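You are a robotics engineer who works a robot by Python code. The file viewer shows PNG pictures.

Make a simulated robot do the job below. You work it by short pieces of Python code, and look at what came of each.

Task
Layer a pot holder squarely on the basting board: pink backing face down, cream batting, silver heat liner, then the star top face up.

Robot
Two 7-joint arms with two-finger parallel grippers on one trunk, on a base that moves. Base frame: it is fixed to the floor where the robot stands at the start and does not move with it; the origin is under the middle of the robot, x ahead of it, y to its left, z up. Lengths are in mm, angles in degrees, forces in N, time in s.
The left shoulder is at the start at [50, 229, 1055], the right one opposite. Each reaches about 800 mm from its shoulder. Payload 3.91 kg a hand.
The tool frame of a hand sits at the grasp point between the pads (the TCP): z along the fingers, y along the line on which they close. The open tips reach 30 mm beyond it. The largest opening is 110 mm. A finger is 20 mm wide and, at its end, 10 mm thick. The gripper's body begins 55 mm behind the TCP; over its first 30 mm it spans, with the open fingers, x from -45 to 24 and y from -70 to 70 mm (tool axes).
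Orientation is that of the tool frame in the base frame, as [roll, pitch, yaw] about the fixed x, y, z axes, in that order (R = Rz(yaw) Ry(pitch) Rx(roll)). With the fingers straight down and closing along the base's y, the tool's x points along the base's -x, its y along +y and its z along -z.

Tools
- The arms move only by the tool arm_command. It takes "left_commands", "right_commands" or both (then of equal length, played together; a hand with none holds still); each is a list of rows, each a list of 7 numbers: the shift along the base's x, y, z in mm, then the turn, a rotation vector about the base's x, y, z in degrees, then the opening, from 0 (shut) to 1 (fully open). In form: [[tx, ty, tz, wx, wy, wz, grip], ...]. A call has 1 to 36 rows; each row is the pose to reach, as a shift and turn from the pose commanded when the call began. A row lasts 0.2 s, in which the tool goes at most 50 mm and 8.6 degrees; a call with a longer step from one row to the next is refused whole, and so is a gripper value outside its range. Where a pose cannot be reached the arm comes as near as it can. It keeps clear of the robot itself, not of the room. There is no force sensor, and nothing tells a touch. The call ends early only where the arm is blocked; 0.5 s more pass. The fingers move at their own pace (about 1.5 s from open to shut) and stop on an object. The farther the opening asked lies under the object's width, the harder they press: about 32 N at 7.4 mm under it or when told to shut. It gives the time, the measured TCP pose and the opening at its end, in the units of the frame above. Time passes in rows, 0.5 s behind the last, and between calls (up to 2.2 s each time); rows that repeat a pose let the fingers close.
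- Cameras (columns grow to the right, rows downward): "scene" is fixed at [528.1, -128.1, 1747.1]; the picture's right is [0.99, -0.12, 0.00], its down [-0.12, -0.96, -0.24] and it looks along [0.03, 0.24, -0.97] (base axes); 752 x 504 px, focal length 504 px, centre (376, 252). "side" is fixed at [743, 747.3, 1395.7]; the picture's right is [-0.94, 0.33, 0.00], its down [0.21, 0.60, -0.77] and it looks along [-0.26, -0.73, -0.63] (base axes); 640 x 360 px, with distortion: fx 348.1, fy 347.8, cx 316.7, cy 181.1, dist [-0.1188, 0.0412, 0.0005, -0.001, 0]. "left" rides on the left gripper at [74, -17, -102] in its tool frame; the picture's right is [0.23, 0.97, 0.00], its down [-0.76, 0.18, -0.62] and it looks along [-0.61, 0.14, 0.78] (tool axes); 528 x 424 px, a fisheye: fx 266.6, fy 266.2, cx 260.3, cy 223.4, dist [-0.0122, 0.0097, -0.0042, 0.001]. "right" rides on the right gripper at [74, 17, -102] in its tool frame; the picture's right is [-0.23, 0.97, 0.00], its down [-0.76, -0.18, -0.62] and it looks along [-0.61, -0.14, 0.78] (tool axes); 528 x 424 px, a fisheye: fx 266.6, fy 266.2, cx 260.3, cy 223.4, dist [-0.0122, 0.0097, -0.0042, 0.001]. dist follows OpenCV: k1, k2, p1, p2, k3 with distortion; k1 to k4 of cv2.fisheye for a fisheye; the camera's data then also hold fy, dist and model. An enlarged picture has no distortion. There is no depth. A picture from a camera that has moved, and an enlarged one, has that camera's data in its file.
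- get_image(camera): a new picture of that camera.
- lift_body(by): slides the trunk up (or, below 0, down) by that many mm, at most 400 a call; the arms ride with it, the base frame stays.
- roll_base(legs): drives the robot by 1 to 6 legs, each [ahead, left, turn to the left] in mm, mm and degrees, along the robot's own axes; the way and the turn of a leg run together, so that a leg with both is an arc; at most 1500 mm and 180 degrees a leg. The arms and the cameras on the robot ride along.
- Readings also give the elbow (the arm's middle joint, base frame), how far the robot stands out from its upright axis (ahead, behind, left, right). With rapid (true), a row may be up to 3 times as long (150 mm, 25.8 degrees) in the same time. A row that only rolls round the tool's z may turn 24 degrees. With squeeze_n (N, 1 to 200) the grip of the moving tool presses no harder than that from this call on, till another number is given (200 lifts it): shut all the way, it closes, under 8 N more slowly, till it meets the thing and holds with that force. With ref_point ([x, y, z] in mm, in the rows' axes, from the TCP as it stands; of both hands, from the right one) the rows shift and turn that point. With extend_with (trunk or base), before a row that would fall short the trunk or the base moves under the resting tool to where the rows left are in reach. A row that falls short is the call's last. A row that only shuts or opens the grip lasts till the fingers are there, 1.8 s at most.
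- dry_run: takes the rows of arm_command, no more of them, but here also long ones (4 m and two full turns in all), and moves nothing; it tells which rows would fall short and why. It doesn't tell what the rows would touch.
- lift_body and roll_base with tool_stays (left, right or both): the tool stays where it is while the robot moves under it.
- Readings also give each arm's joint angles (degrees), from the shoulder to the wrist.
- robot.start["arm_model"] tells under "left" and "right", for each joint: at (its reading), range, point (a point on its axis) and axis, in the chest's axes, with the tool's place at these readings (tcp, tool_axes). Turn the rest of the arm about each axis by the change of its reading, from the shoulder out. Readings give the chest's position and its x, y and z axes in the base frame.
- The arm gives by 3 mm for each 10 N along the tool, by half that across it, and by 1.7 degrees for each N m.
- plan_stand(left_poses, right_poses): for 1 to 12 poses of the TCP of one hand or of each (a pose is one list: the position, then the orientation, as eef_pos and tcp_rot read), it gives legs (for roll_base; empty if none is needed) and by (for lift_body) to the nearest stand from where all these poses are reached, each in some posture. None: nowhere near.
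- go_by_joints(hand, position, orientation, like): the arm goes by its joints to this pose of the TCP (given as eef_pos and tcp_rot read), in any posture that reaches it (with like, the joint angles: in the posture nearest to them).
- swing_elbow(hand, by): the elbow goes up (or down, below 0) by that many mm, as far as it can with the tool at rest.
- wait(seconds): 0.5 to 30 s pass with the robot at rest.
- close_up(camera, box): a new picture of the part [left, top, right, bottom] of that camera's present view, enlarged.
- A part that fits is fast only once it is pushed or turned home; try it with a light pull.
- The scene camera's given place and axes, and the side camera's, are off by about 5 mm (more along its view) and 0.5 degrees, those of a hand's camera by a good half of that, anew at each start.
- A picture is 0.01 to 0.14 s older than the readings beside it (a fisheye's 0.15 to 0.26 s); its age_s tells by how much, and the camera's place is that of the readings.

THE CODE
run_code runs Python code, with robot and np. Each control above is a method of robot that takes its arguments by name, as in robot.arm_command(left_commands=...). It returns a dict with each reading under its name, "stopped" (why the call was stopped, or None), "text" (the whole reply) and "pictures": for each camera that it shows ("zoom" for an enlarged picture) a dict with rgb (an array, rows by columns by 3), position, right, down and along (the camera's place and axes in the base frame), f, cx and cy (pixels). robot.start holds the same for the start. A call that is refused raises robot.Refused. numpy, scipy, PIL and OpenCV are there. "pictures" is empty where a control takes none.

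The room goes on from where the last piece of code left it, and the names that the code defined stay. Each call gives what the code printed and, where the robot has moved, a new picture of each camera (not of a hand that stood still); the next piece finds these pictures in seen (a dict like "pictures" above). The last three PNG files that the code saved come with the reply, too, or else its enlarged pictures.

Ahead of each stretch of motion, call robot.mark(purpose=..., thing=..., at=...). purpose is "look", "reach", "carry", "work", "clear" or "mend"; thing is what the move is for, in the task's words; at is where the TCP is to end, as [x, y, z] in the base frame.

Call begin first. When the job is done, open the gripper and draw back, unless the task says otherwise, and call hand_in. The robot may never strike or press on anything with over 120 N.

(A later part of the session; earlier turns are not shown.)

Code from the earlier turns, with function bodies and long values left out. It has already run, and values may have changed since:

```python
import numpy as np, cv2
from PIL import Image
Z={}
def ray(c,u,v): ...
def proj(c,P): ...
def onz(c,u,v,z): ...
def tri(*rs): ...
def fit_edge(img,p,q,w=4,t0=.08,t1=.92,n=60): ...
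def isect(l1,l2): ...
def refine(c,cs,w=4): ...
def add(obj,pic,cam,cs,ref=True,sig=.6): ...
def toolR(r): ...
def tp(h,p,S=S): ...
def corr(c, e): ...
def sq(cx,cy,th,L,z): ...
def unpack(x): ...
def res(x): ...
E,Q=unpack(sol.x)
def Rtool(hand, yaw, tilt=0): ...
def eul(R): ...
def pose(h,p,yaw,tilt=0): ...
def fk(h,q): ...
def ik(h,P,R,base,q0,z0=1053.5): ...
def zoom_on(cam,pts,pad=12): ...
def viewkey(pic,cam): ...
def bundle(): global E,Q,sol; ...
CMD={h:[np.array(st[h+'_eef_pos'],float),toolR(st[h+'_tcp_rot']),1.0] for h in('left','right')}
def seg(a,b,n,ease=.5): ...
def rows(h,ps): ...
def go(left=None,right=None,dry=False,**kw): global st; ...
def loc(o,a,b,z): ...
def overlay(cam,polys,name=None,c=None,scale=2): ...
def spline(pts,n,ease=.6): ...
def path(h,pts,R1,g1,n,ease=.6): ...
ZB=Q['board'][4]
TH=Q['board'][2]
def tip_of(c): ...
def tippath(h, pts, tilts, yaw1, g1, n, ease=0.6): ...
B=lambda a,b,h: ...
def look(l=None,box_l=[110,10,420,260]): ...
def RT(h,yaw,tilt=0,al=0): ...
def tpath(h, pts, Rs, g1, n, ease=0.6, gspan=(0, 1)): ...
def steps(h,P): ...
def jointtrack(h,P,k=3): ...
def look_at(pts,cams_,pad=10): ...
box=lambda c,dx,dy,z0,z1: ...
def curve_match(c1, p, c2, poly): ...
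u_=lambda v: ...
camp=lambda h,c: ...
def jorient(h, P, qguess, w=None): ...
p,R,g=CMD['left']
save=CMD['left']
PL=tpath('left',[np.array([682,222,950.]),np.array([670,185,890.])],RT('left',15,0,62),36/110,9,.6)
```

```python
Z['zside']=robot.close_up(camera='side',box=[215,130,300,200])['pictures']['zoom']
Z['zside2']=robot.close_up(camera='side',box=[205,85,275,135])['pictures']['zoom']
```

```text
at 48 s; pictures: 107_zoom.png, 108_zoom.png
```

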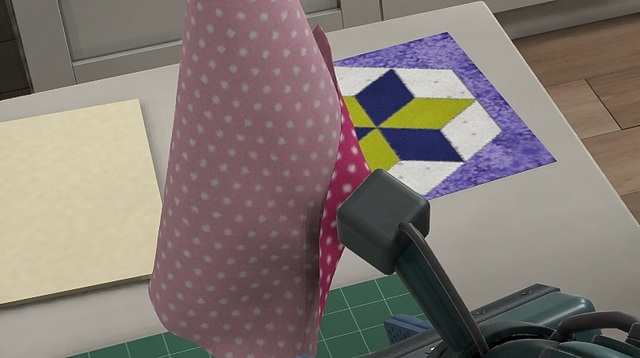

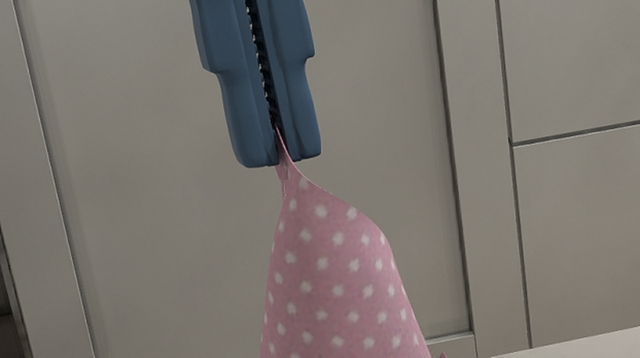

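```python
cs,cl,cr,cd=[corr(Z['z'+c],E[c]) for c in('scene','left','right','side')]
X,e=tri(ray(cl,390,2),ray(cd,318,24),ray(cr,193,521));print('high',X,np.round(e,1),proj(cs,X))
X,e=tri(ray(cs,345,475),ray(cr,193,521));print('high2',X,np.round(e,1),proj(cl,X),proj(cd,X))
X,e=tri(ray(cs,206,140),ray(cr,168,312),ray(cl,250,370));print('round',X,np.round(e,1),proj(cd,X))
cl0=corr(seen['left'],E['left'])
X,e=tri(ray(cl0,252,175),ray(cr,313,217));print('low',X,np.round(e,1),proj(cs,X))
print(tip_of(CMD['right']))
Z['zright2']=robot.close_up(camera='right',box=[170,110,290,280])['pictures']['zoom']
Z['zleft2']=robot.close_up(camera='left',box=[320,0,410,90])['pictures']['zoom']
```

```text
high [645.21  34.19 963.83] [0.9 0.4 1.3] [290.89 344.19]
high2 [648.97  15.96 931.64] [15.4 15.4] [299.21 125.65] [309.13  64.62]
round [638.33 103.63 915.6 ] [0.9 2.3 1.7] [374.87 189.32]
low [687.29 138.36 827.94] [9.2 9.2] [323.02  89.73]
[ 690.   60. 1055.]
at 48 s; pictures: 109_zoom.png, 110_zoom.png
```

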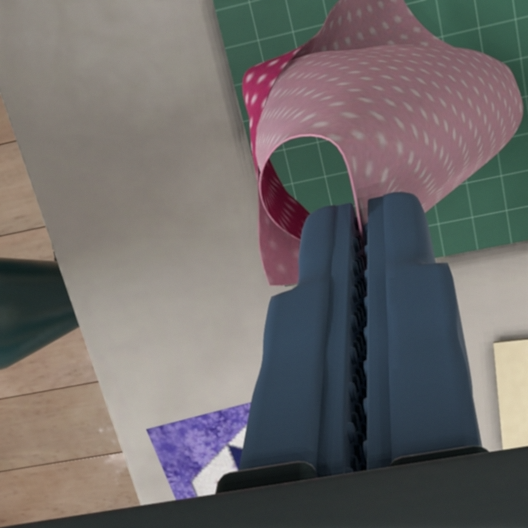

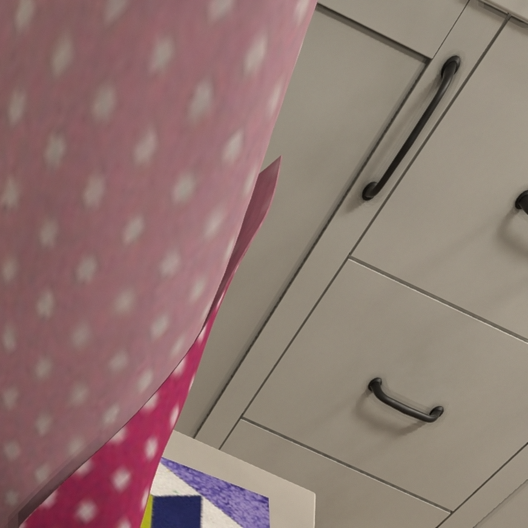

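```python
cl2=corr(Z['zleft2'],E['left']);cr2=corr(Z['zright2'],E['right'])
X,e=tri(ray(cl2,280,155),ray(cd,318,24),ray(cr2,270,285),ray(cs,291,344));print('A',X,np.round(e,1))
AB_s=[(291,344),(278,318),(270,285),(266,240),(262,190),(266,145),(283,110),(303,86)]
AC_s=[(291,344),(305,358),(330,363),(355,352),(372,330),(378,305),(368,270),(363,220),(368,170)]
for p in[(277,180),(273,205),(240,265),(212,315),(195,345),(150,392),(100,440)]: print('AB',curve_match(cl2,p,cs,AB_s))
for p in[(270,165),(259,175)]: print('AC',curve_match(cl2,p,cs,AC_s))
for p in[(282,286),(295,286)]: print('AC r',curve_match(cr2,p,cs,AC_s))
for p in[(263,260),(259,230)]: print('AB r',curve_match(cr2,p,cs,AB_s))
loop=[(358,225),(354,180),(345,150),(315,135),(285,143),(265,165),(259,190),(265,215),(282,232),(300,241)]
for p in loop: print('loop',curve_match(cr2,p,corr(Z['zside2'],E['side']),[(278,130),(290,160),(305,180),(335,197),(370,218),(386,240)]))
Z['zscene2']=robot.close_up(camera='scene',box=[420,230,470,285])['pictures']['zoom']
```

```text
A [645.28  34.21 964.07] [0.8 0.4 1.3 0.1]
AB (array([647.16,  87.93, 973.85]), np.float64(0.00843819898490957))
AB (array([642.54,  55.71, 962.84]), np.float64(0.001993827504240126))
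AB (array([644.28,  74.67, 958.57]), np.float64(0.002913998625076297))
AB (array([645.07,  78.26, 951.31]), np.float64(0.4323665221157259))
AB (array([645.54,  79.55, 946.3 ]), np.float64(0.7336643813146955))
AB (array([649.39,  90.38, 939.95]), np.float64(0.0014117683338594053))
AB (array([652.44,  50.41, 907.19]), np.float64(0.017247002035742913))
AC (array([645.42,  34.52, 962.46]), np.float64(0.014441854048097993))
AC (array([646.48,  34.02, 960.33]), np.float64(0.013591604592874552))
AC r (array([649.05,  31.89, 957.15]), np.float64(0.012081505213655707))
AC r (array([661.91,  40.01, 996.63]), np.float64(0.014610065288869573))
AB r (array([644.19,  41.79, 957.2 ]), np.float64(0.03567148380394986))
AB r (array([643.79,  51.66, 953.24]), np.float64(0.038575800004192605))
loop (array([ 690.42,   66.01, 1068.87]), np.float64(0.6372045244647618))
loop (array([ 691.25,   74.67, 1073.01]), np.float64(0.7638347310182158))
loop (array([ 691.23,   80.15, 1075.67]), np.float64(0.29696568095492915))
loop (array([ 684.29,   82.88, 1058.8 ]), np.float64(0.03682511788703515))
loop (array([ 676.78,   82.04, 1051.76]), np.float64(0.028830079569954647))
loop (array([ 670.05,   77.88, 1043.81]), np.float64(0.046062071352058614))
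loop (array([ 666.03,   72.18, 1036.46]), np.float64(0.008439906199494805))
loop (array([ 665.82,   66.12, 1034.32]), np.float64(0.010249785802214396))
loop (array([ 669.68,   62.01, 1036.89]), np.float64(0.04170205562346514))
loop (array([ 674.  ,   59.84, 1039.86]), np.float64(0.036495441873527434))
at 48 s; pictures: 111_zoom.png
```

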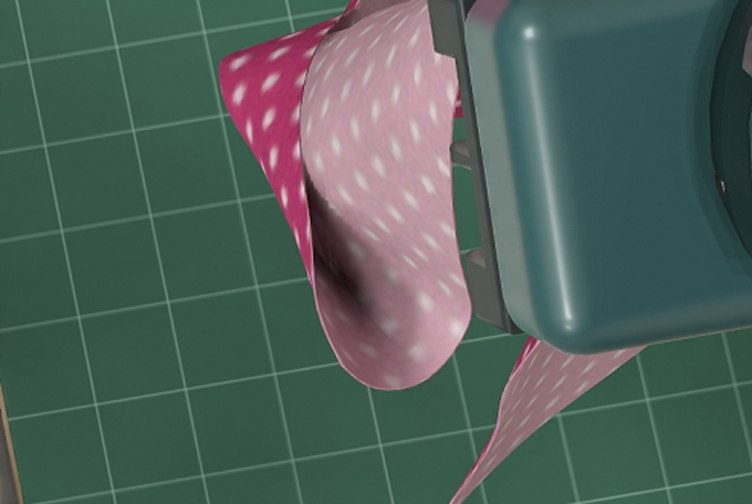

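```python
RA=RT('left',TH,38,-10);fA=RA[:,2];print(RA)
G=np.array([644.,42.5,960.5])
PL=tpath('left',[np.array([610,160,955.]),np.array([598,85,1003.]),G-28*fA],RA,22/110,15,.5)
steps('left',PL);jointtrack('left',PL,2)
def hand_pts(h,c):
    L=[[x,y,z] for x in(-45,24) for y in(-58,0,58) for z in(-55,-85,-120)]+[[x,y,z] for x in(-10,10) for y in(-1,1) for y in [y*(c[2]*55+12)] for z in(30,0,-30)]
    cy=-17 if h=='left' else 17
    L+=[[74+a,cy+b,-102+d] for a in(-18,22) for b in(-18,18) for d in(-25,10)]+[[a,b,z] for a in(-40,40) for b in(-40,40) for z in(-150,-190,-225)]
    return c[0]+np.array(L,float)@c[1].T
def clear(a,b): 
    A,B_=hand_pts('left',a),hand_pts('right',b);return np.linalg.norm(A[:,None]-B_[None],axis=2).min()
fin=[G+16*fA-30*fA,RA,22/110]
print(np.round([clear(a,CMD['right']) for a in PL+[fin]]))
go(PL+[fin],None,dry=True)
```

```text
[[ 0.17 -0.79  0.59]
 [-0.98 -0.05  0.21]
 [-0.14 -0.62 -0.78]]
left max step 25.3 6.4
0 [656. 209. 912.] [ 74.  66. -80. 120. -66.  36. -39.] 0.0 [ 412.  593. 1018.]
2 [635. 202. 934.] [ 82.  66. -81. 127. -82.  41. -20.] 0.0 [ 415.  593. 1037.]
4 [610. 188. 962.] [ 91.  62. -80. 134. -93.  54.  -2.] 0.0 [ 438.  581. 1060.]
6 [590. 160. 993.] [102.  49. -80. 136. -96.  70.  13.] 0.0 [ 486.  538. 1104.]
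8 [ 580.  120. 1020.] [112.  32. -82. 130. -94.  84.  21.] 0.0 [ 526.  463. 1161.]
10 [ 584.   81. 1028.] [118.  16. -86. 121. -93.  92.  23.] 0.0 [ 541.  385. 1198.]
12 [ 597.   50. 1018.] [120.   5. -90. 111. -94.  97.  22.] 0.0 [ 543.  324. 1208.]
14 [ 610.   30. 1006.] [120.  -3. -94. 104. -95.  99.  20.] 0.0 [ 542.  283. 1207.]
[172. 164. 155. 144. 134. 115.  89.  68.  58.  64.  48.  42.  48.  39.  33.  33.]
every row is in reach
at 48 s; pictures: scene, side
```

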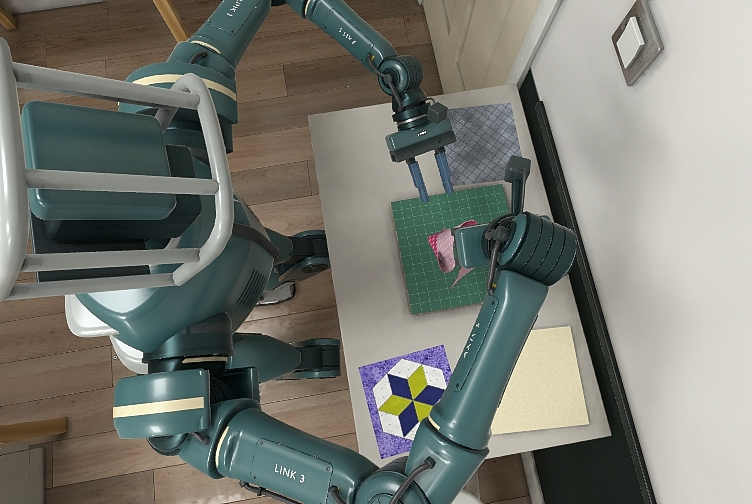

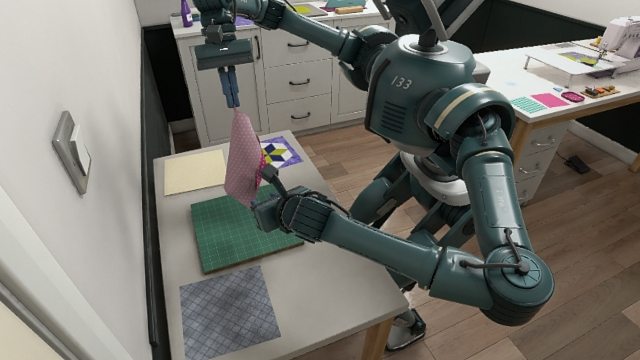

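```python
robot.mark(purpose='mend',thing='pink backing',at=[float(v) for v in fin[0]])
go(PL,None)
Z['zleft']=robot.close_up(camera='left',box=[160,60,340,240])['pictures']['zoom']
Z['zside']=robot.close_up(camera='side',box=[205,85,305,185])['pictures']['zoom']
Z['zright']=robot.close_up(camera='right',box=[150,110,290,280])['pictures']['zoom']
A=np.array([645.3,34.2,964.1])
print([proj(corr(Z['z'+c],E[c]),A) for c in('left','side','right')])
```

```text
left cmd [ 609.51   30.3  1005.51] read [609.3, 32.2, 1005.0] rot err [ 0.11 -0.46  0.24] gap 21.6 q [119.7, -3.0, -94.6, 104.0, -95.1, 99.8, 20.7]
[array([284.3 , 305.93]), array([328.64, 179.79]), array([301.23, 287.5 ])]
at 52 s; pictures: scene, left, side, 115_zoom.png, 116_zoom.png, 117_zoom.png
```

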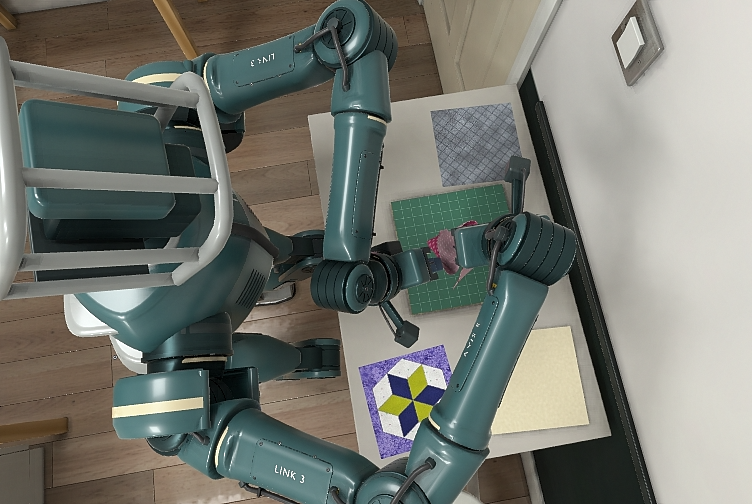

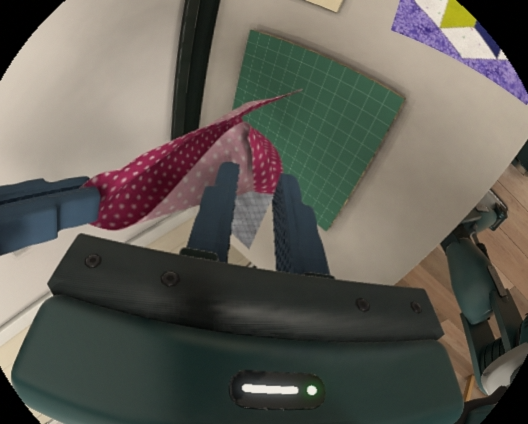

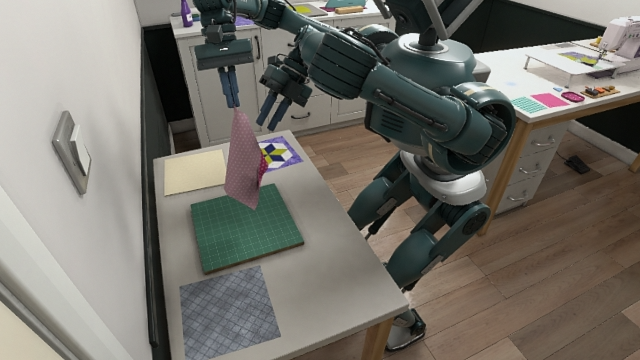

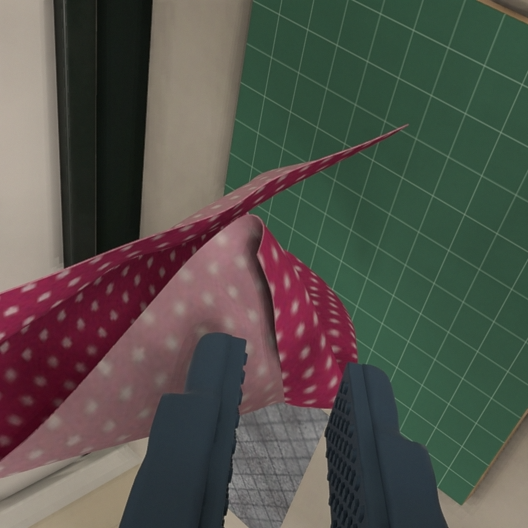

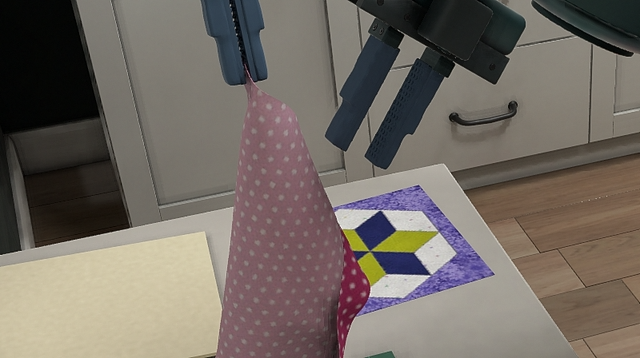

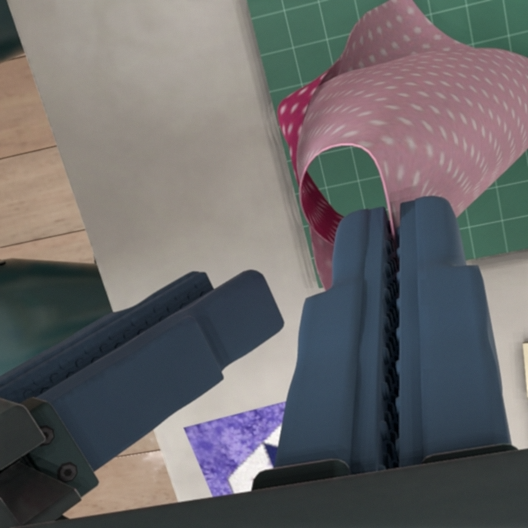

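```python
Z['zleft']=robot.close_up(camera='left',box=[200,90,310,200])['pictures']['zoom']
Z['zscene']=robot.close_up(camera='scene',box=[410,220,490,295])['pictures']['zoom']
Z['zright']=robot.close_up(camera='right',box=[195,120,295,240])['pictures']['zoom']
print([proj(corr(Z['z'+c],E[c]),A) for c in('left','scene','right')])
```

```text
[array([267.25, 315.23]), array([319.31, 333.16]), array([195.25, 352.8 ])]
at 53 s; pictures: 119_zoom.png, 120_zoom.png, 121_zoom.png
```

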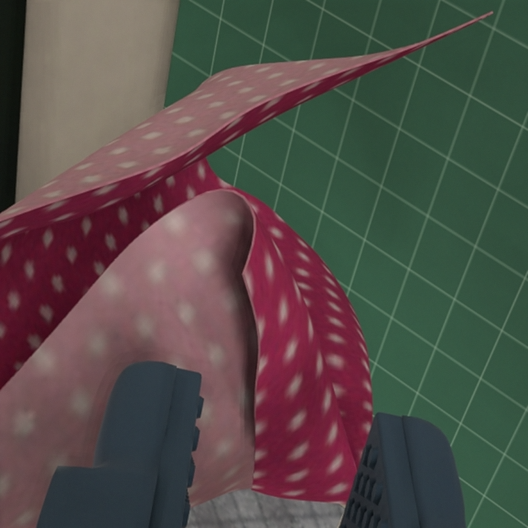

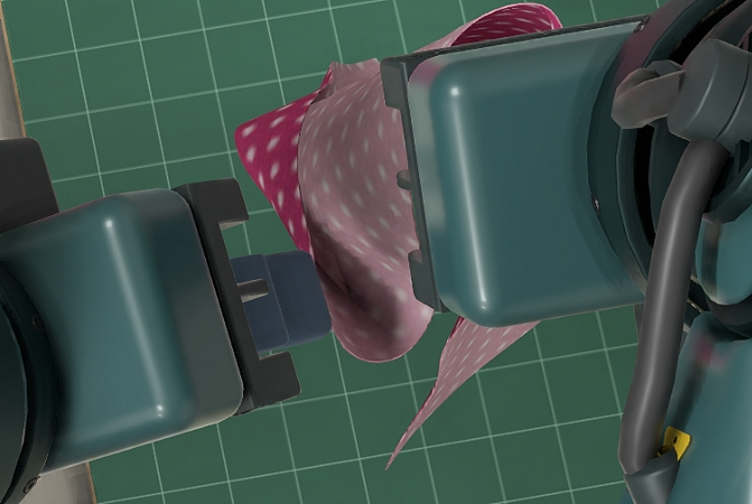

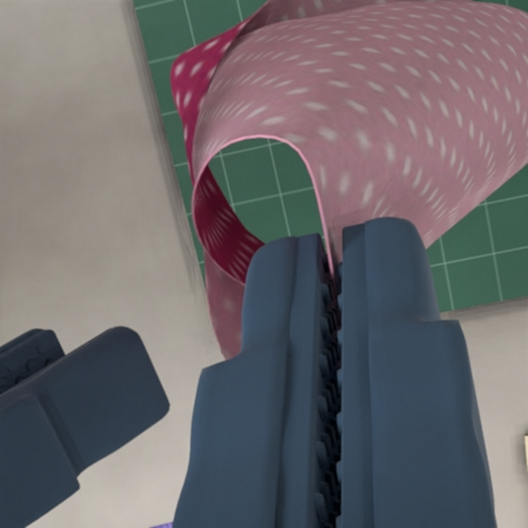

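```python
cs,cl,cr=[corr(Z['z'+c],E[c]) for c in('scene','left','right')]
A,e=tri(ray(cl,243,273),ray(cr,224,359));print('A',A,np.round(e,1),proj(cs,A))
AC_s=[(335,335),(350,355),(375,362),(400,357),(420,340),(432,315)]
for p in[(252,240),(254,215),(245,197),(225,191),(200,195),(170,215),(135,240)]: print('AC',curve_match(cl,p,cs,AC_s))
for p in[(253,300),(258,340),(256,390),(253,440),(252,485)]: print('AB',curve_match(cl,p,cr,[(224,359),(213,335),(206,300),(205,270),(196,215),(195,150),(200,110)]))
c=CMD['left'];print('A in tool',c[1].T@(A-tip_of(c)))
```

```text
A [651.73  31.57 963.41] [0.2 0.2] [347.34 341.6 ]
AC (array([654.01,  28.22, 960.26]), np.float64(0.03442060804399231))
AC (array([657.97,  27.79, 955.65]), np.float64(0.009547188050605133))
AC (array([662.5 ,  28.31, 952.61]), np.float64(0.021176741441537434))
AC (array([676.66,  39.61, 938.29]), np.float64(0.002281834412994247))
AC (array([673.16,  35.29, 949.52]), np.float64(0.0027370345761547894))
AC (array([660.35,  24.69, 972.11]), np.float64(0.023815762211436456))
AC (array([655.84,  22.28, 983.78]), np.float64(0.0028486514672938614))
AB (array([650.06,  35.63, 961.57]), np.float64(0.031997768853290004))
AB (array([648.89,  43.48, 958.65]), np.float64(0.019813881357299987))
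AB (array([649.06,  55.9 , 954.16]), np.float64(0.012130166065011353))
AB (array([649.28,  70.09, 949.25]), np.float64(0.03048812395073132))
AB (array([651.47,  87.59, 940.76]), np.float64(0.5283831339545825))
A in tool [11.56 -7.35 28.04]
at 53 s; pictures: none, as the robot has not moved
```

```python
c=CMD['left'];t1=tip_of(c)+c[1]@np.array([4.5,-1,44])
PL=tpath('left',[t1],RA,22/110,5,.8);PL+=[[PL[-1][0],RA,0]]
robot.mark(purpose='mend',thing='pink backing',at=[float(v) for v in PL[-1][0]])
go(PL,None)
Z['zleft']=robot.close_up(camera='left',box=[180,80,340,240])['pictures']['zoom']
Z['zside']=robot.close_up(camera='side',box=[205,85,305,185])['pictures']['zoom']
```

```text
left cmd [637.21  35.21 971.36] read [637.5, 34.5, 970.7] rot err [0.11 0.15 0.13] gap 1.7 q [115.8, -2.5, -99.3, 102.1, -99.7, 95.8, 19.0]
at 55 s; pictures: scene, left, side, 123_zoom.png, 124_zoom.png
```

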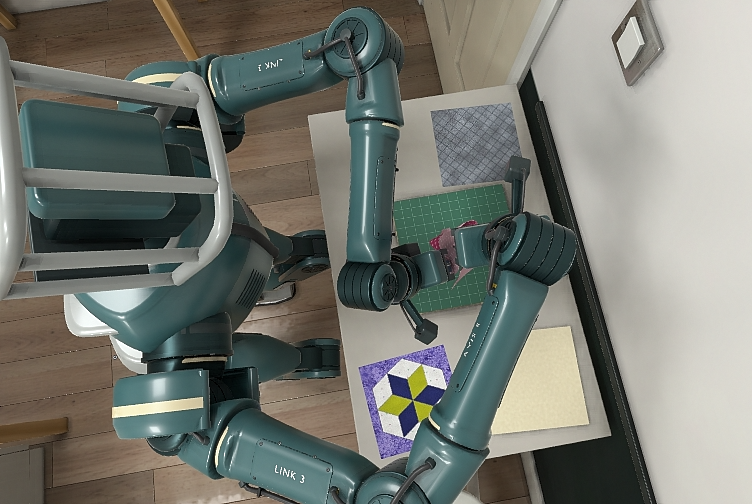

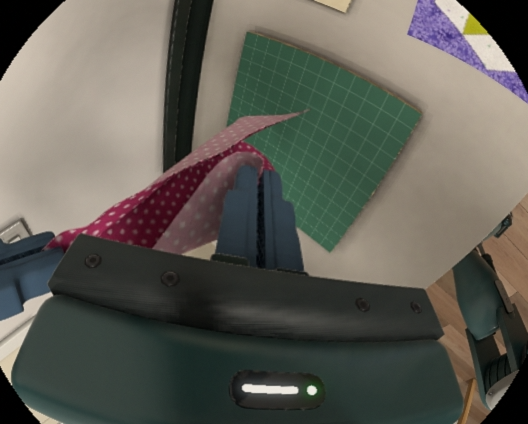

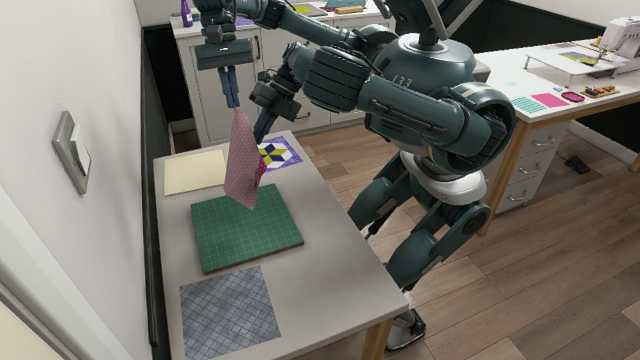

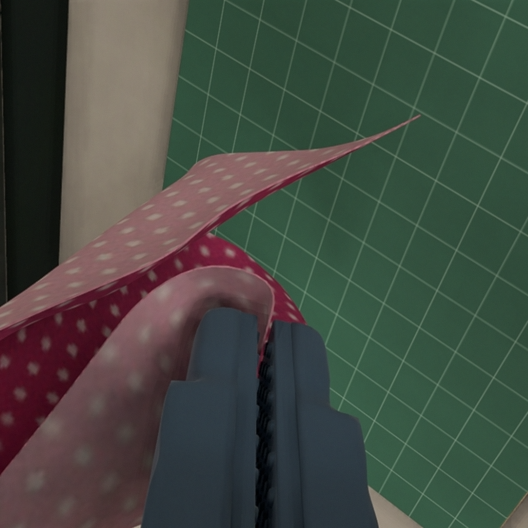

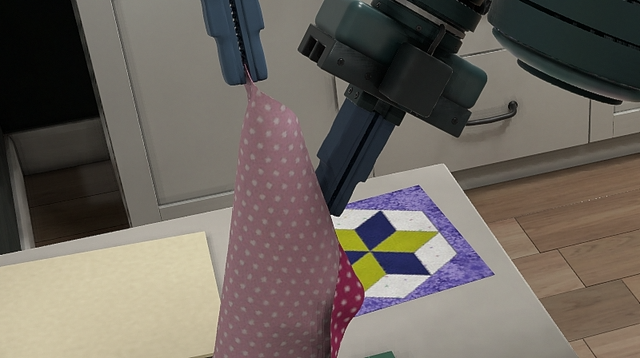

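```python
PL=tpath('left',[np.array([628,95,975.]),np.array([690,185,1000.]),B(100,82,232)],RT('left',TH,10,48),0,18,.5)
PR=tpath('right',[np.array([725,48,1040.]),B(100,-82,232)],RT('right',TH,10,30),0,18,1.0)
steps('left',PL);steps('right',PR)
print(np.round([np.linalg.norm(tip_of(a)-tip_of(b)) for a,b in zip(PL,PR)]))
print(np.round([clear(a,b) for a,b in zip(PL,PR)]))
jointtrack('left',PL,3);go(PL,PR,dry=True)
```

```text
left max step 25.0 4.4
right max step 11.7 1.2
[111. 109. 109. 113. 119. 128. 138. 147. 156. 164. 169. 171. 171. 170. 169. 167. 165. 164.]
[ 35.  46.  44.  50.  63.  59.  67.  86. 107. 109. 115. 124. 134. 143. 151. 150. 150. 149.]
0 [632.  44. 976.] [116.   1. -98. 106. -99.  95.  19.] 0.0 [ 553.  302. 1189.]
3 [614.  82. 995.] [116.  14. -93. 117. -98.  91.  19.] 0.0 [ 548.  372. 1189.]
6 [ 624.  138. 1014.] [113.  33. -88. 124. -95.  83.   7.] 0.0 [ 522.  469. 1162.]
9 [ 672.  192. 1025.] [107.  48. -83. 117. -87.  73. -15.] 0.0 [ 487.  534. 1120.]
12 [ 731.  218. 1027.] [ 99.  49. -79. 101. -75.  68. -36.] 0.0 [ 487.  540. 1091.]
15 [ 782.  224. 1025.] [ 93.  44. -75.  83. -64.  69. -52.] 0.0 [ 509.  519. 1072.]
17 [ 806.  225. 1023.] [ 91.  40. -74.  74. -60.  71. -59.] 0.0 [ 522.  503. 1064.]
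every row is in reach
at 55 s; pictures: scene, side
```

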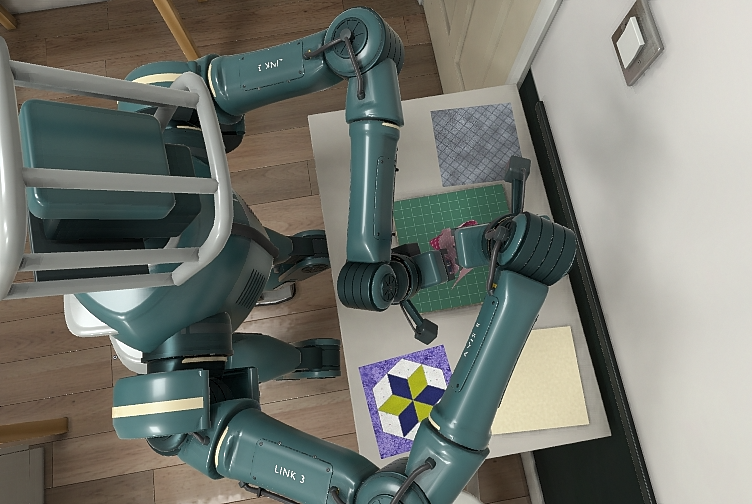

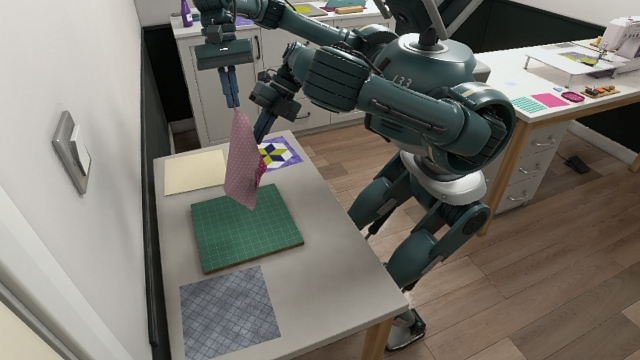

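```python
PL=tpath('left',[np.array([632,95,975.]),np.array([700,175,1000.]),B(100,82,232)],RT('left',TH,10,48),0,18,.5)
print(np.round([np.linalg.norm(tip_of(a)-tip_of(b)) for a,b in zip(PL,PR)]),min(clear(a,b) for a,b in zip(PL,PR)))
robot.mark(purpose='carry',thing='pink backing',at=[float(v) for v in PL[-1][0]])
go(PL,PR)
```

```text
[111. 108. 108. 111. 116. 123. 130. 138. 144. 151. 155. 159. 161. 162. 163. 163. 164. 164.] 34.85123139610004
left cmd [ 805.96  224.61 1023.  ] read [807.2, 223.8, 1022.9] rot err [-0.1  -0.29  0.24] gap 1.7 q [90.2, 40.4, -73.2, 74.1, -60.7, 70.5, -58.8]
right cmd [ 817.21   23.62 1028.81] read [817.2, 23.4, 1028.9] rot err [-0.1  -0.01 -0.42] gap 1.7 q [102.5, 23.9, -86.3, 63.2, -65.3, 77.3, -55.3]
at 59 s; pictures: scene, right, left, side
```

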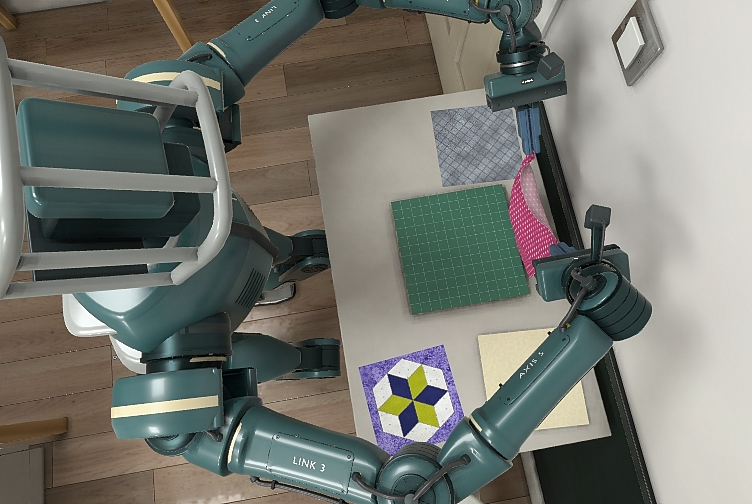

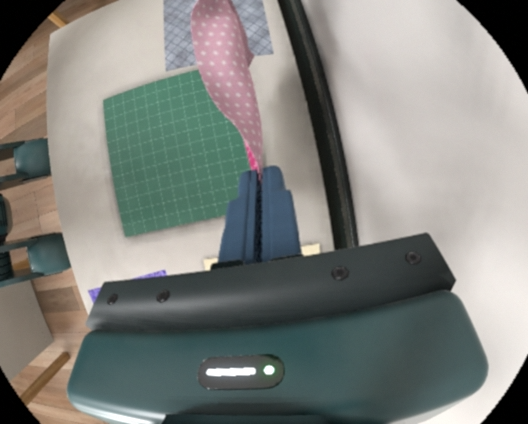

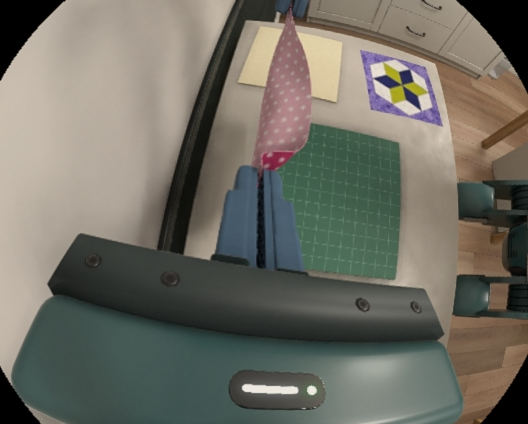

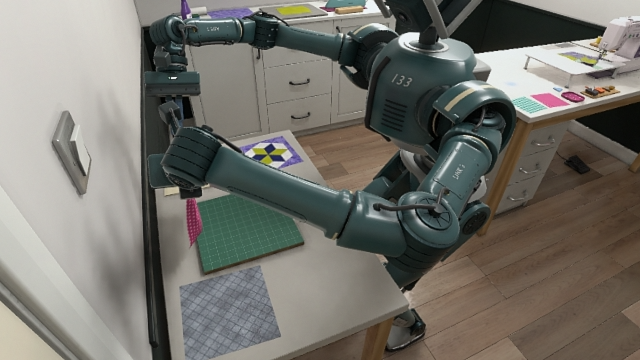

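```python
look_at(box(B(100,0,0),40,110,790,1010),['scene','side'],4)
Z['zright']=robot.close_up(camera='right',box=[130,0,400,230])['pictures']['zoom']
```

```text
at 60 s; pictures: 130_zoom.png, 131_zoom.png, 132_zoom.png
```

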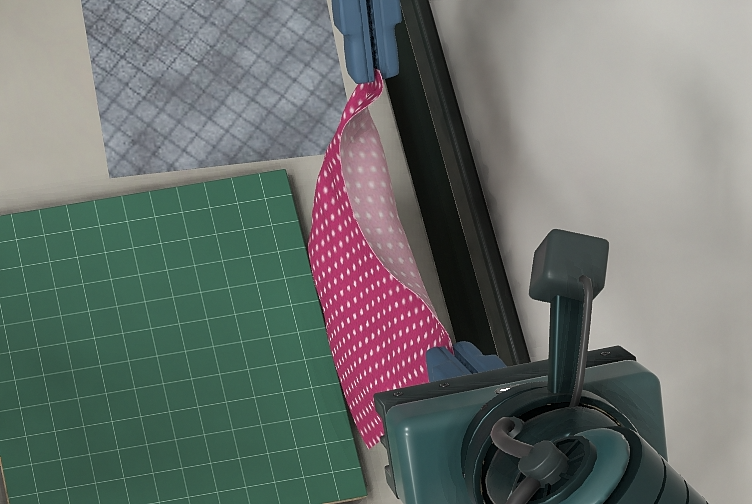

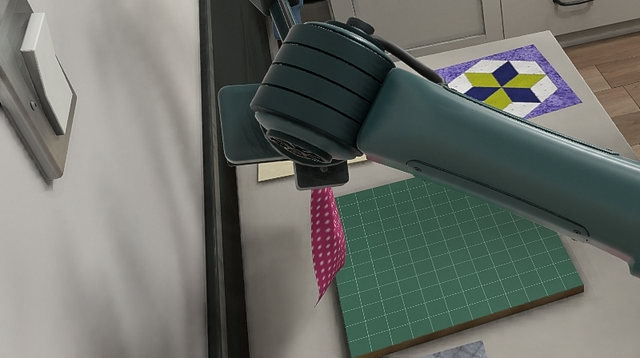

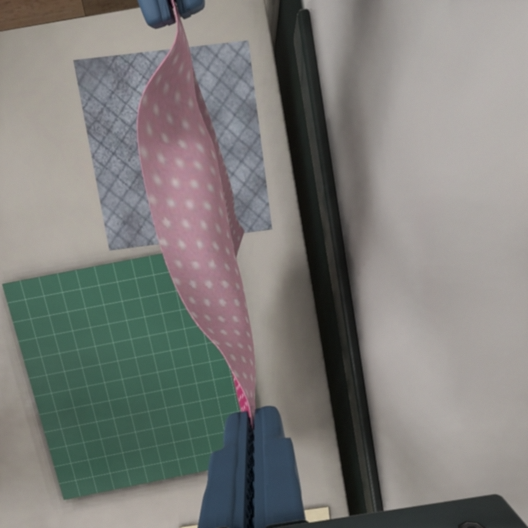

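```python
def lay(prof,bl,br,Rl,Rr,n,ease=.7):
    PL=tpath('left',[B(a,bl,h) for a,h in prof],Rl,0,n,ease);PR=tpath('right',[B(a,br,h) for a,h in prof],Rr,0,n,ease)
    return PL,PR
prof=[(103,198),(80,174),(35,145),(-14,105),(-52,60),(-64,42)]
PL,PR=lay(prof,86.5,-86.5,RT('left',TH,22,40),RT('right',TH,26,29),16)
print(np.round([np.linalg.norm(tip_of(a)-tip_of(b)) for a,b in zip(PL,PR)]),min(clear(a,b) for a,b in zip(PL,PR)),hand_pts('left',PL[-1])[:,2].min(),hand_pts('right',PR[-1])[:,2].min())
steps('left',PL);steps('right',PR)
robot.mark(purpose='carry',thing='pink backing',at=[float(v) for v in PL[-1][0]])
go(PL,PR)
```

```text
[166. 170. 173. 174. 173. 173. 173. 173. 173. 173. 173. 173. 173. 173. 173. 173.] 150.94980120879242 802.772341650944 803.6095499439757
left max step 22.5 1.2
right max step 22.8 1.3
left cmd [637.06 215.78 834.54] read [638.3, 214.7, 833.2] rot err [-0.35  0.34 -0.03] gap 1.7 q [75.2, 64.2, -91.3, 125.7, -103.5, 37.1, -32.1]
right cmd [646.78   9.16 836.81] read [649.3, 9.7, 836.5] rot err [0.34 0.15 0.17] gap 1.7 q [88.5, 50.7, -102.5, 124.7, -115.9, 44.0, -16.8]
at 64 s; pictures: scene, right, left, side
```

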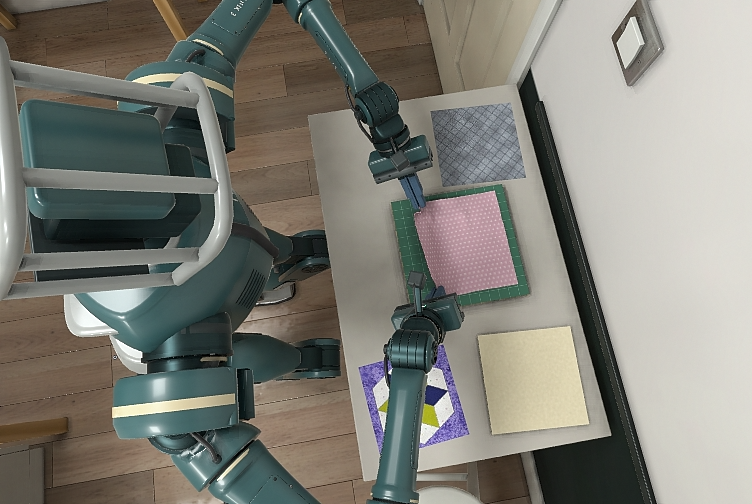

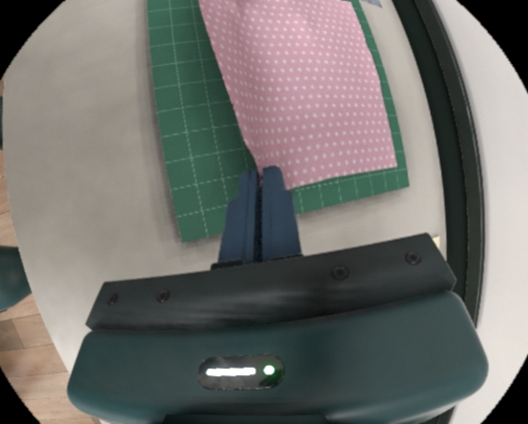

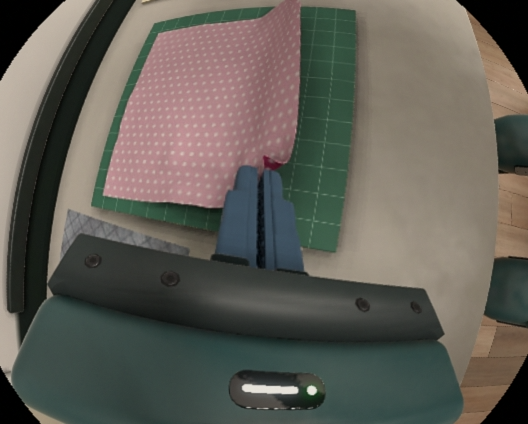

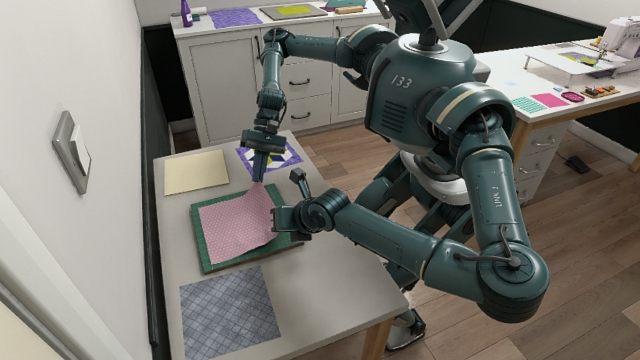

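```python
def ortho(cam,z,half=135,res=.4,pic=None,marks=()):
    # top view of the board (board axes: a to the right, b up) at height z
    c=corr(pic if pic is not None else zoom_on(cam,[loc('board',a,b,z) for a in(-half,half) for b in(-half,half)],2),E[cam])
    n=int(2*half/res);g=(np.arange(n)+.5)*res-half;aa,bb=np.meshgrid(g,-g)
    t=np.radians(TH);X=Q['board'][0]+aa*np.cos(t)-bb*np.sin(t);Y=Q['board'][1]+aa*np.sin(t)+bb*np.cos(t)
    q=np.stack([X,Y,np.full_like(X,z)],-1)-c['position'];w=q@c['along']
    u=c['cx']+c['f']*(q@c['right'])/w-.5;v=c['cy']+c['f']*(q@c['down'])/w-.5
    im=cv2.remap(c['rgb'],u.astype(np.float32),v.astype(np.float32),cv2.INTER_CUBIC);raw=im.copy()
    px=lambda a,b:(int(round((a+half)/res-.5)),int(round((half-b)/res-.5)))
    for (ca,cb,L) in marks:
        for sa in(-1,1):
            for sb in(-1,1):
                p=(ca+sa*L/2,cb+sb*L/2)
                cv2.line(im,px(*p),px(p[0]-sa*14,p[1]),(255,255,0),1);cv2.line(im,px(*p),px(p[0],p[1]-sb*14),(255,255,0),1)
    return im,raw
a1,_=ortho('scene',ZB+1,marks=[(0,0,200)]);a2,_=ortho('side',ZB+1,marks=[(0,0,200)])
Image.fromarray(np.hstack([a1,a2])).save('t.png')
```

```text
at 64 s; pictures: t.png
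```

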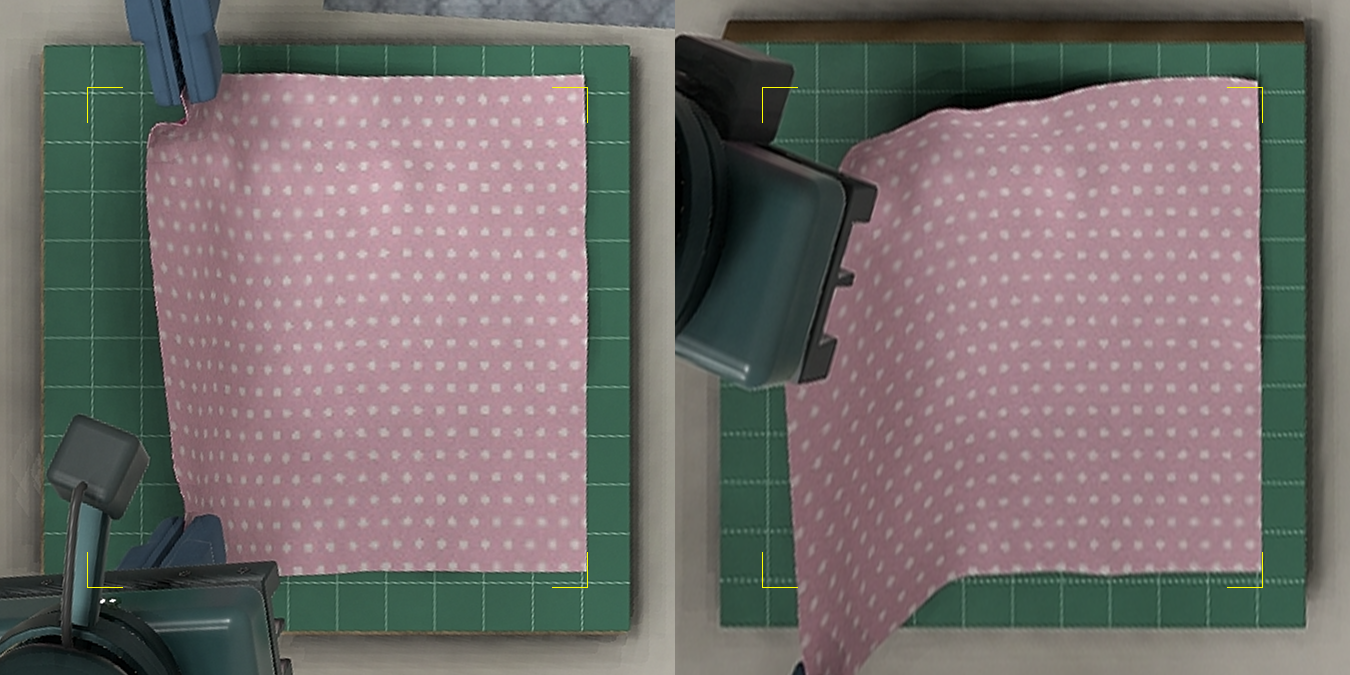

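```python
Rl,Rr=RT('left',TH,25,40),RT('right',TH,32,29)
PL=tpath('left',[B(-76,90,27),B(-84,92,14)],Rl,0,5,.8);PR=tpath('right',[B(-74,-84.5,27),B(-81,-83.5,14)],Rr,0,5,.8)
print(hand_pts('left',PL[-1])[:,2].min(),hand_pts('right',PR[-1])[:,2].min())
robot.mark(purpose='carry',thing='pink backing',at=[float(v) for v in PL[-1][0]])
go(PL,PR)
a1,_=ortho('scene',ZB+1,marks=[(0,0,200)]);a2,_=ortho('side',ZB+1,marks=[(0,0,200)])
Image.fromarray(np.hstack([a1,a2])).save('t.png')
```

```text
774.3303904065201 774.7569937828235
left cmd [615.66 219.98 806.06] read [614.9, 218.4, 805.9] rot err [-0.53 -0.16 -0.05] gap 1.8 q [69.2, 66.6, -92.8, 129.3, -117.4, 32.4, -26.6]
right cmd [627.23  10.97 807.48] read [627.3, 12.3, 807.4] rot err [-0.18  0.27 -0.02] gap 1.7 q [80.2, 51.7, -102.7, 129.5, -136.7, 44.4, -7.0]
at 65 s; pictures: scene, right, left, side, t.png
```

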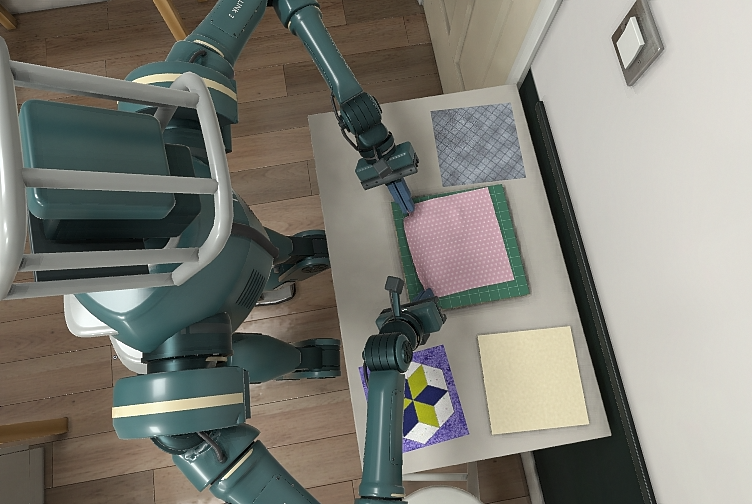

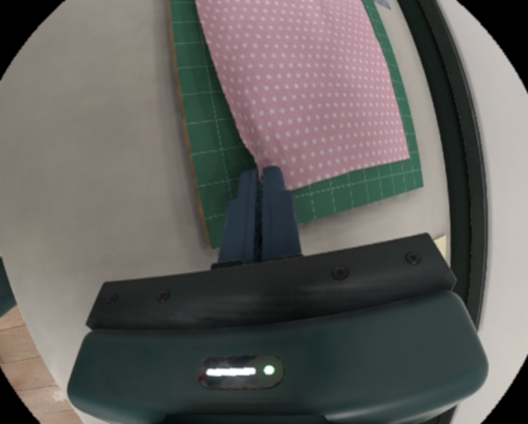

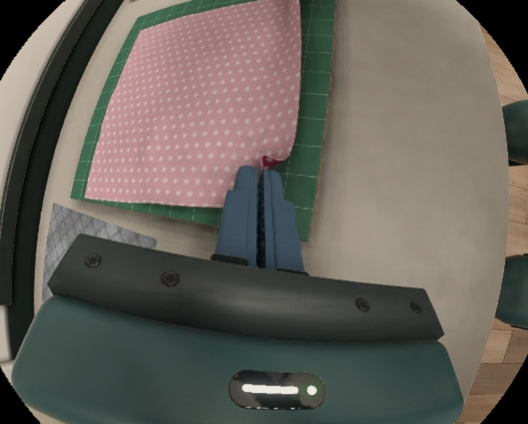

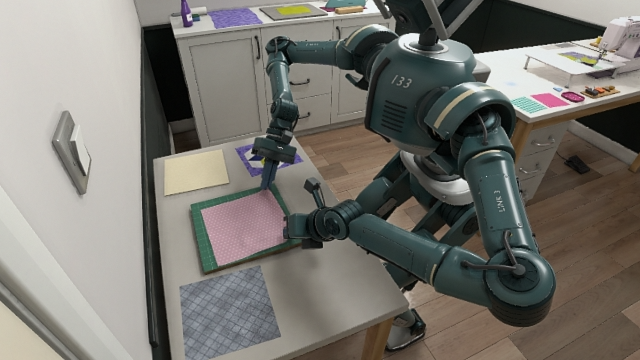

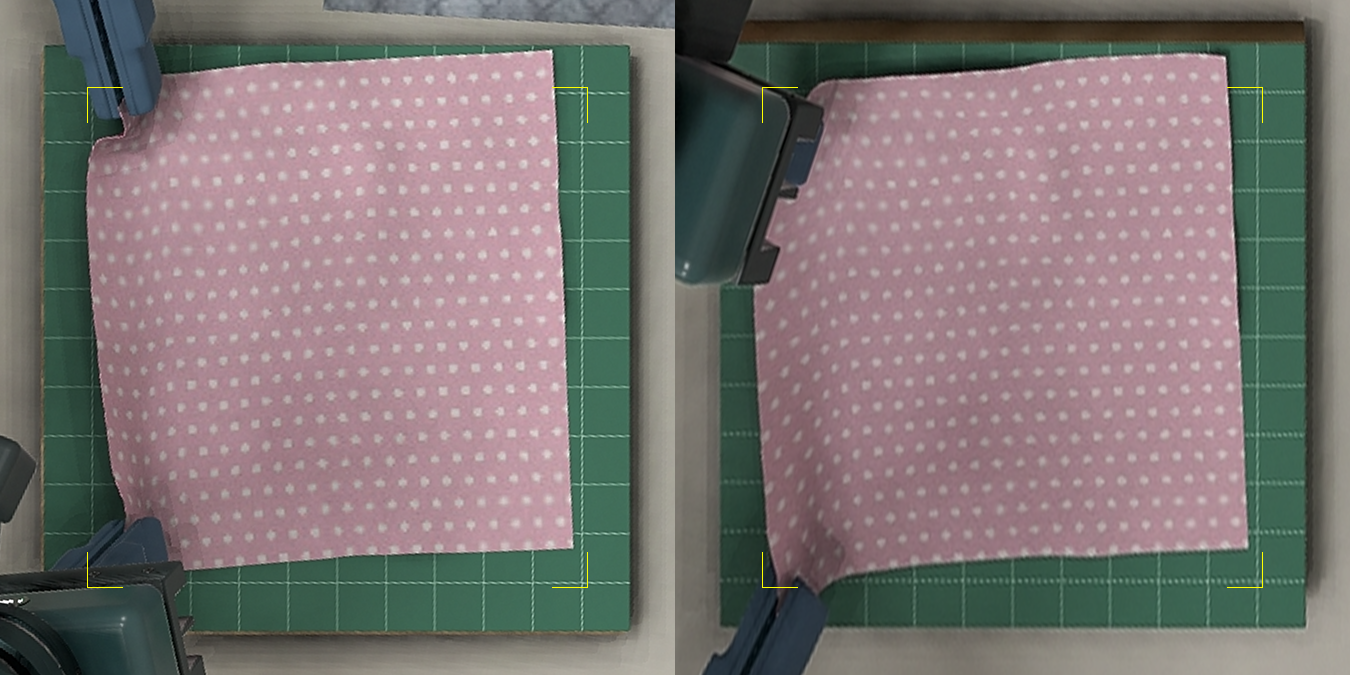

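```python
up=[(-72,42),(-58,62),(-20,107),(30,147),(76,180),(102,212)]
bls=[91,90,88,86,83,82.5];brs=[-83.5,-84,-85.5,-87.5,-90.5,-91]
PL=tpath('left',[B(a,b,h) for (a,h),b in zip(up,bls)],RT('left',TH,10,46),0,13,.7)
PR=tpath('right',[B(a,b,h) for (a,h),b in zip(up,brs)],RT('right',TH,10,30),0,13,.7)
sv=dict(CMD);CMD['left']=PL[-1];CMD['right']=PR[-1]
prof=[(103,197),(80,174),(35,145),(-14,105),(-52,60),(-63,42)]
PL2,PR2=lay(prof,82.5,-91,RT('left',TH,22,40),RT('right',TH,26,29),16)
CMD.update(sv)
PL=PL+[PL[-1]]+PL2;PR=PR+[PR[-1]]+PR2
steps('left',PL);steps('right',PR)
robot.mark(purpose='mend',thing='pink backing',at=[float(v) for v in PL[-1][0]])
go(PL,PR)
a1,_=ortho('scene',ZB+1,marks=[(0,0,200)]);a2,_=ortho('side',ZB+1,marks=[(0,0,200)])
Image.fromarray(np.hstack([a1,a2])).save('t.png')
```

```text
left max step 29.0 1.7
right max step 29.4 2.3
left cmd [638.3  211.85 834.54] read [639.5, 212.0, 833.8] rot err [-0.05  0.27  0.07] gap 1.7 q [73.7, 63.2, -90.1, 125.1, -104.8, 37.6, -31.4]
right cmd [648.06   4.73 836.81] read [648.0, 5.6, 836.0] rot err [ 0.09  0.26 -0.05] gap 1.7 q [88.3, 51.2, -103.2, 124.6, -116.3, 43.4, -17.0]
at 71 s; pictures: scene, right, left, side, t.png
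```

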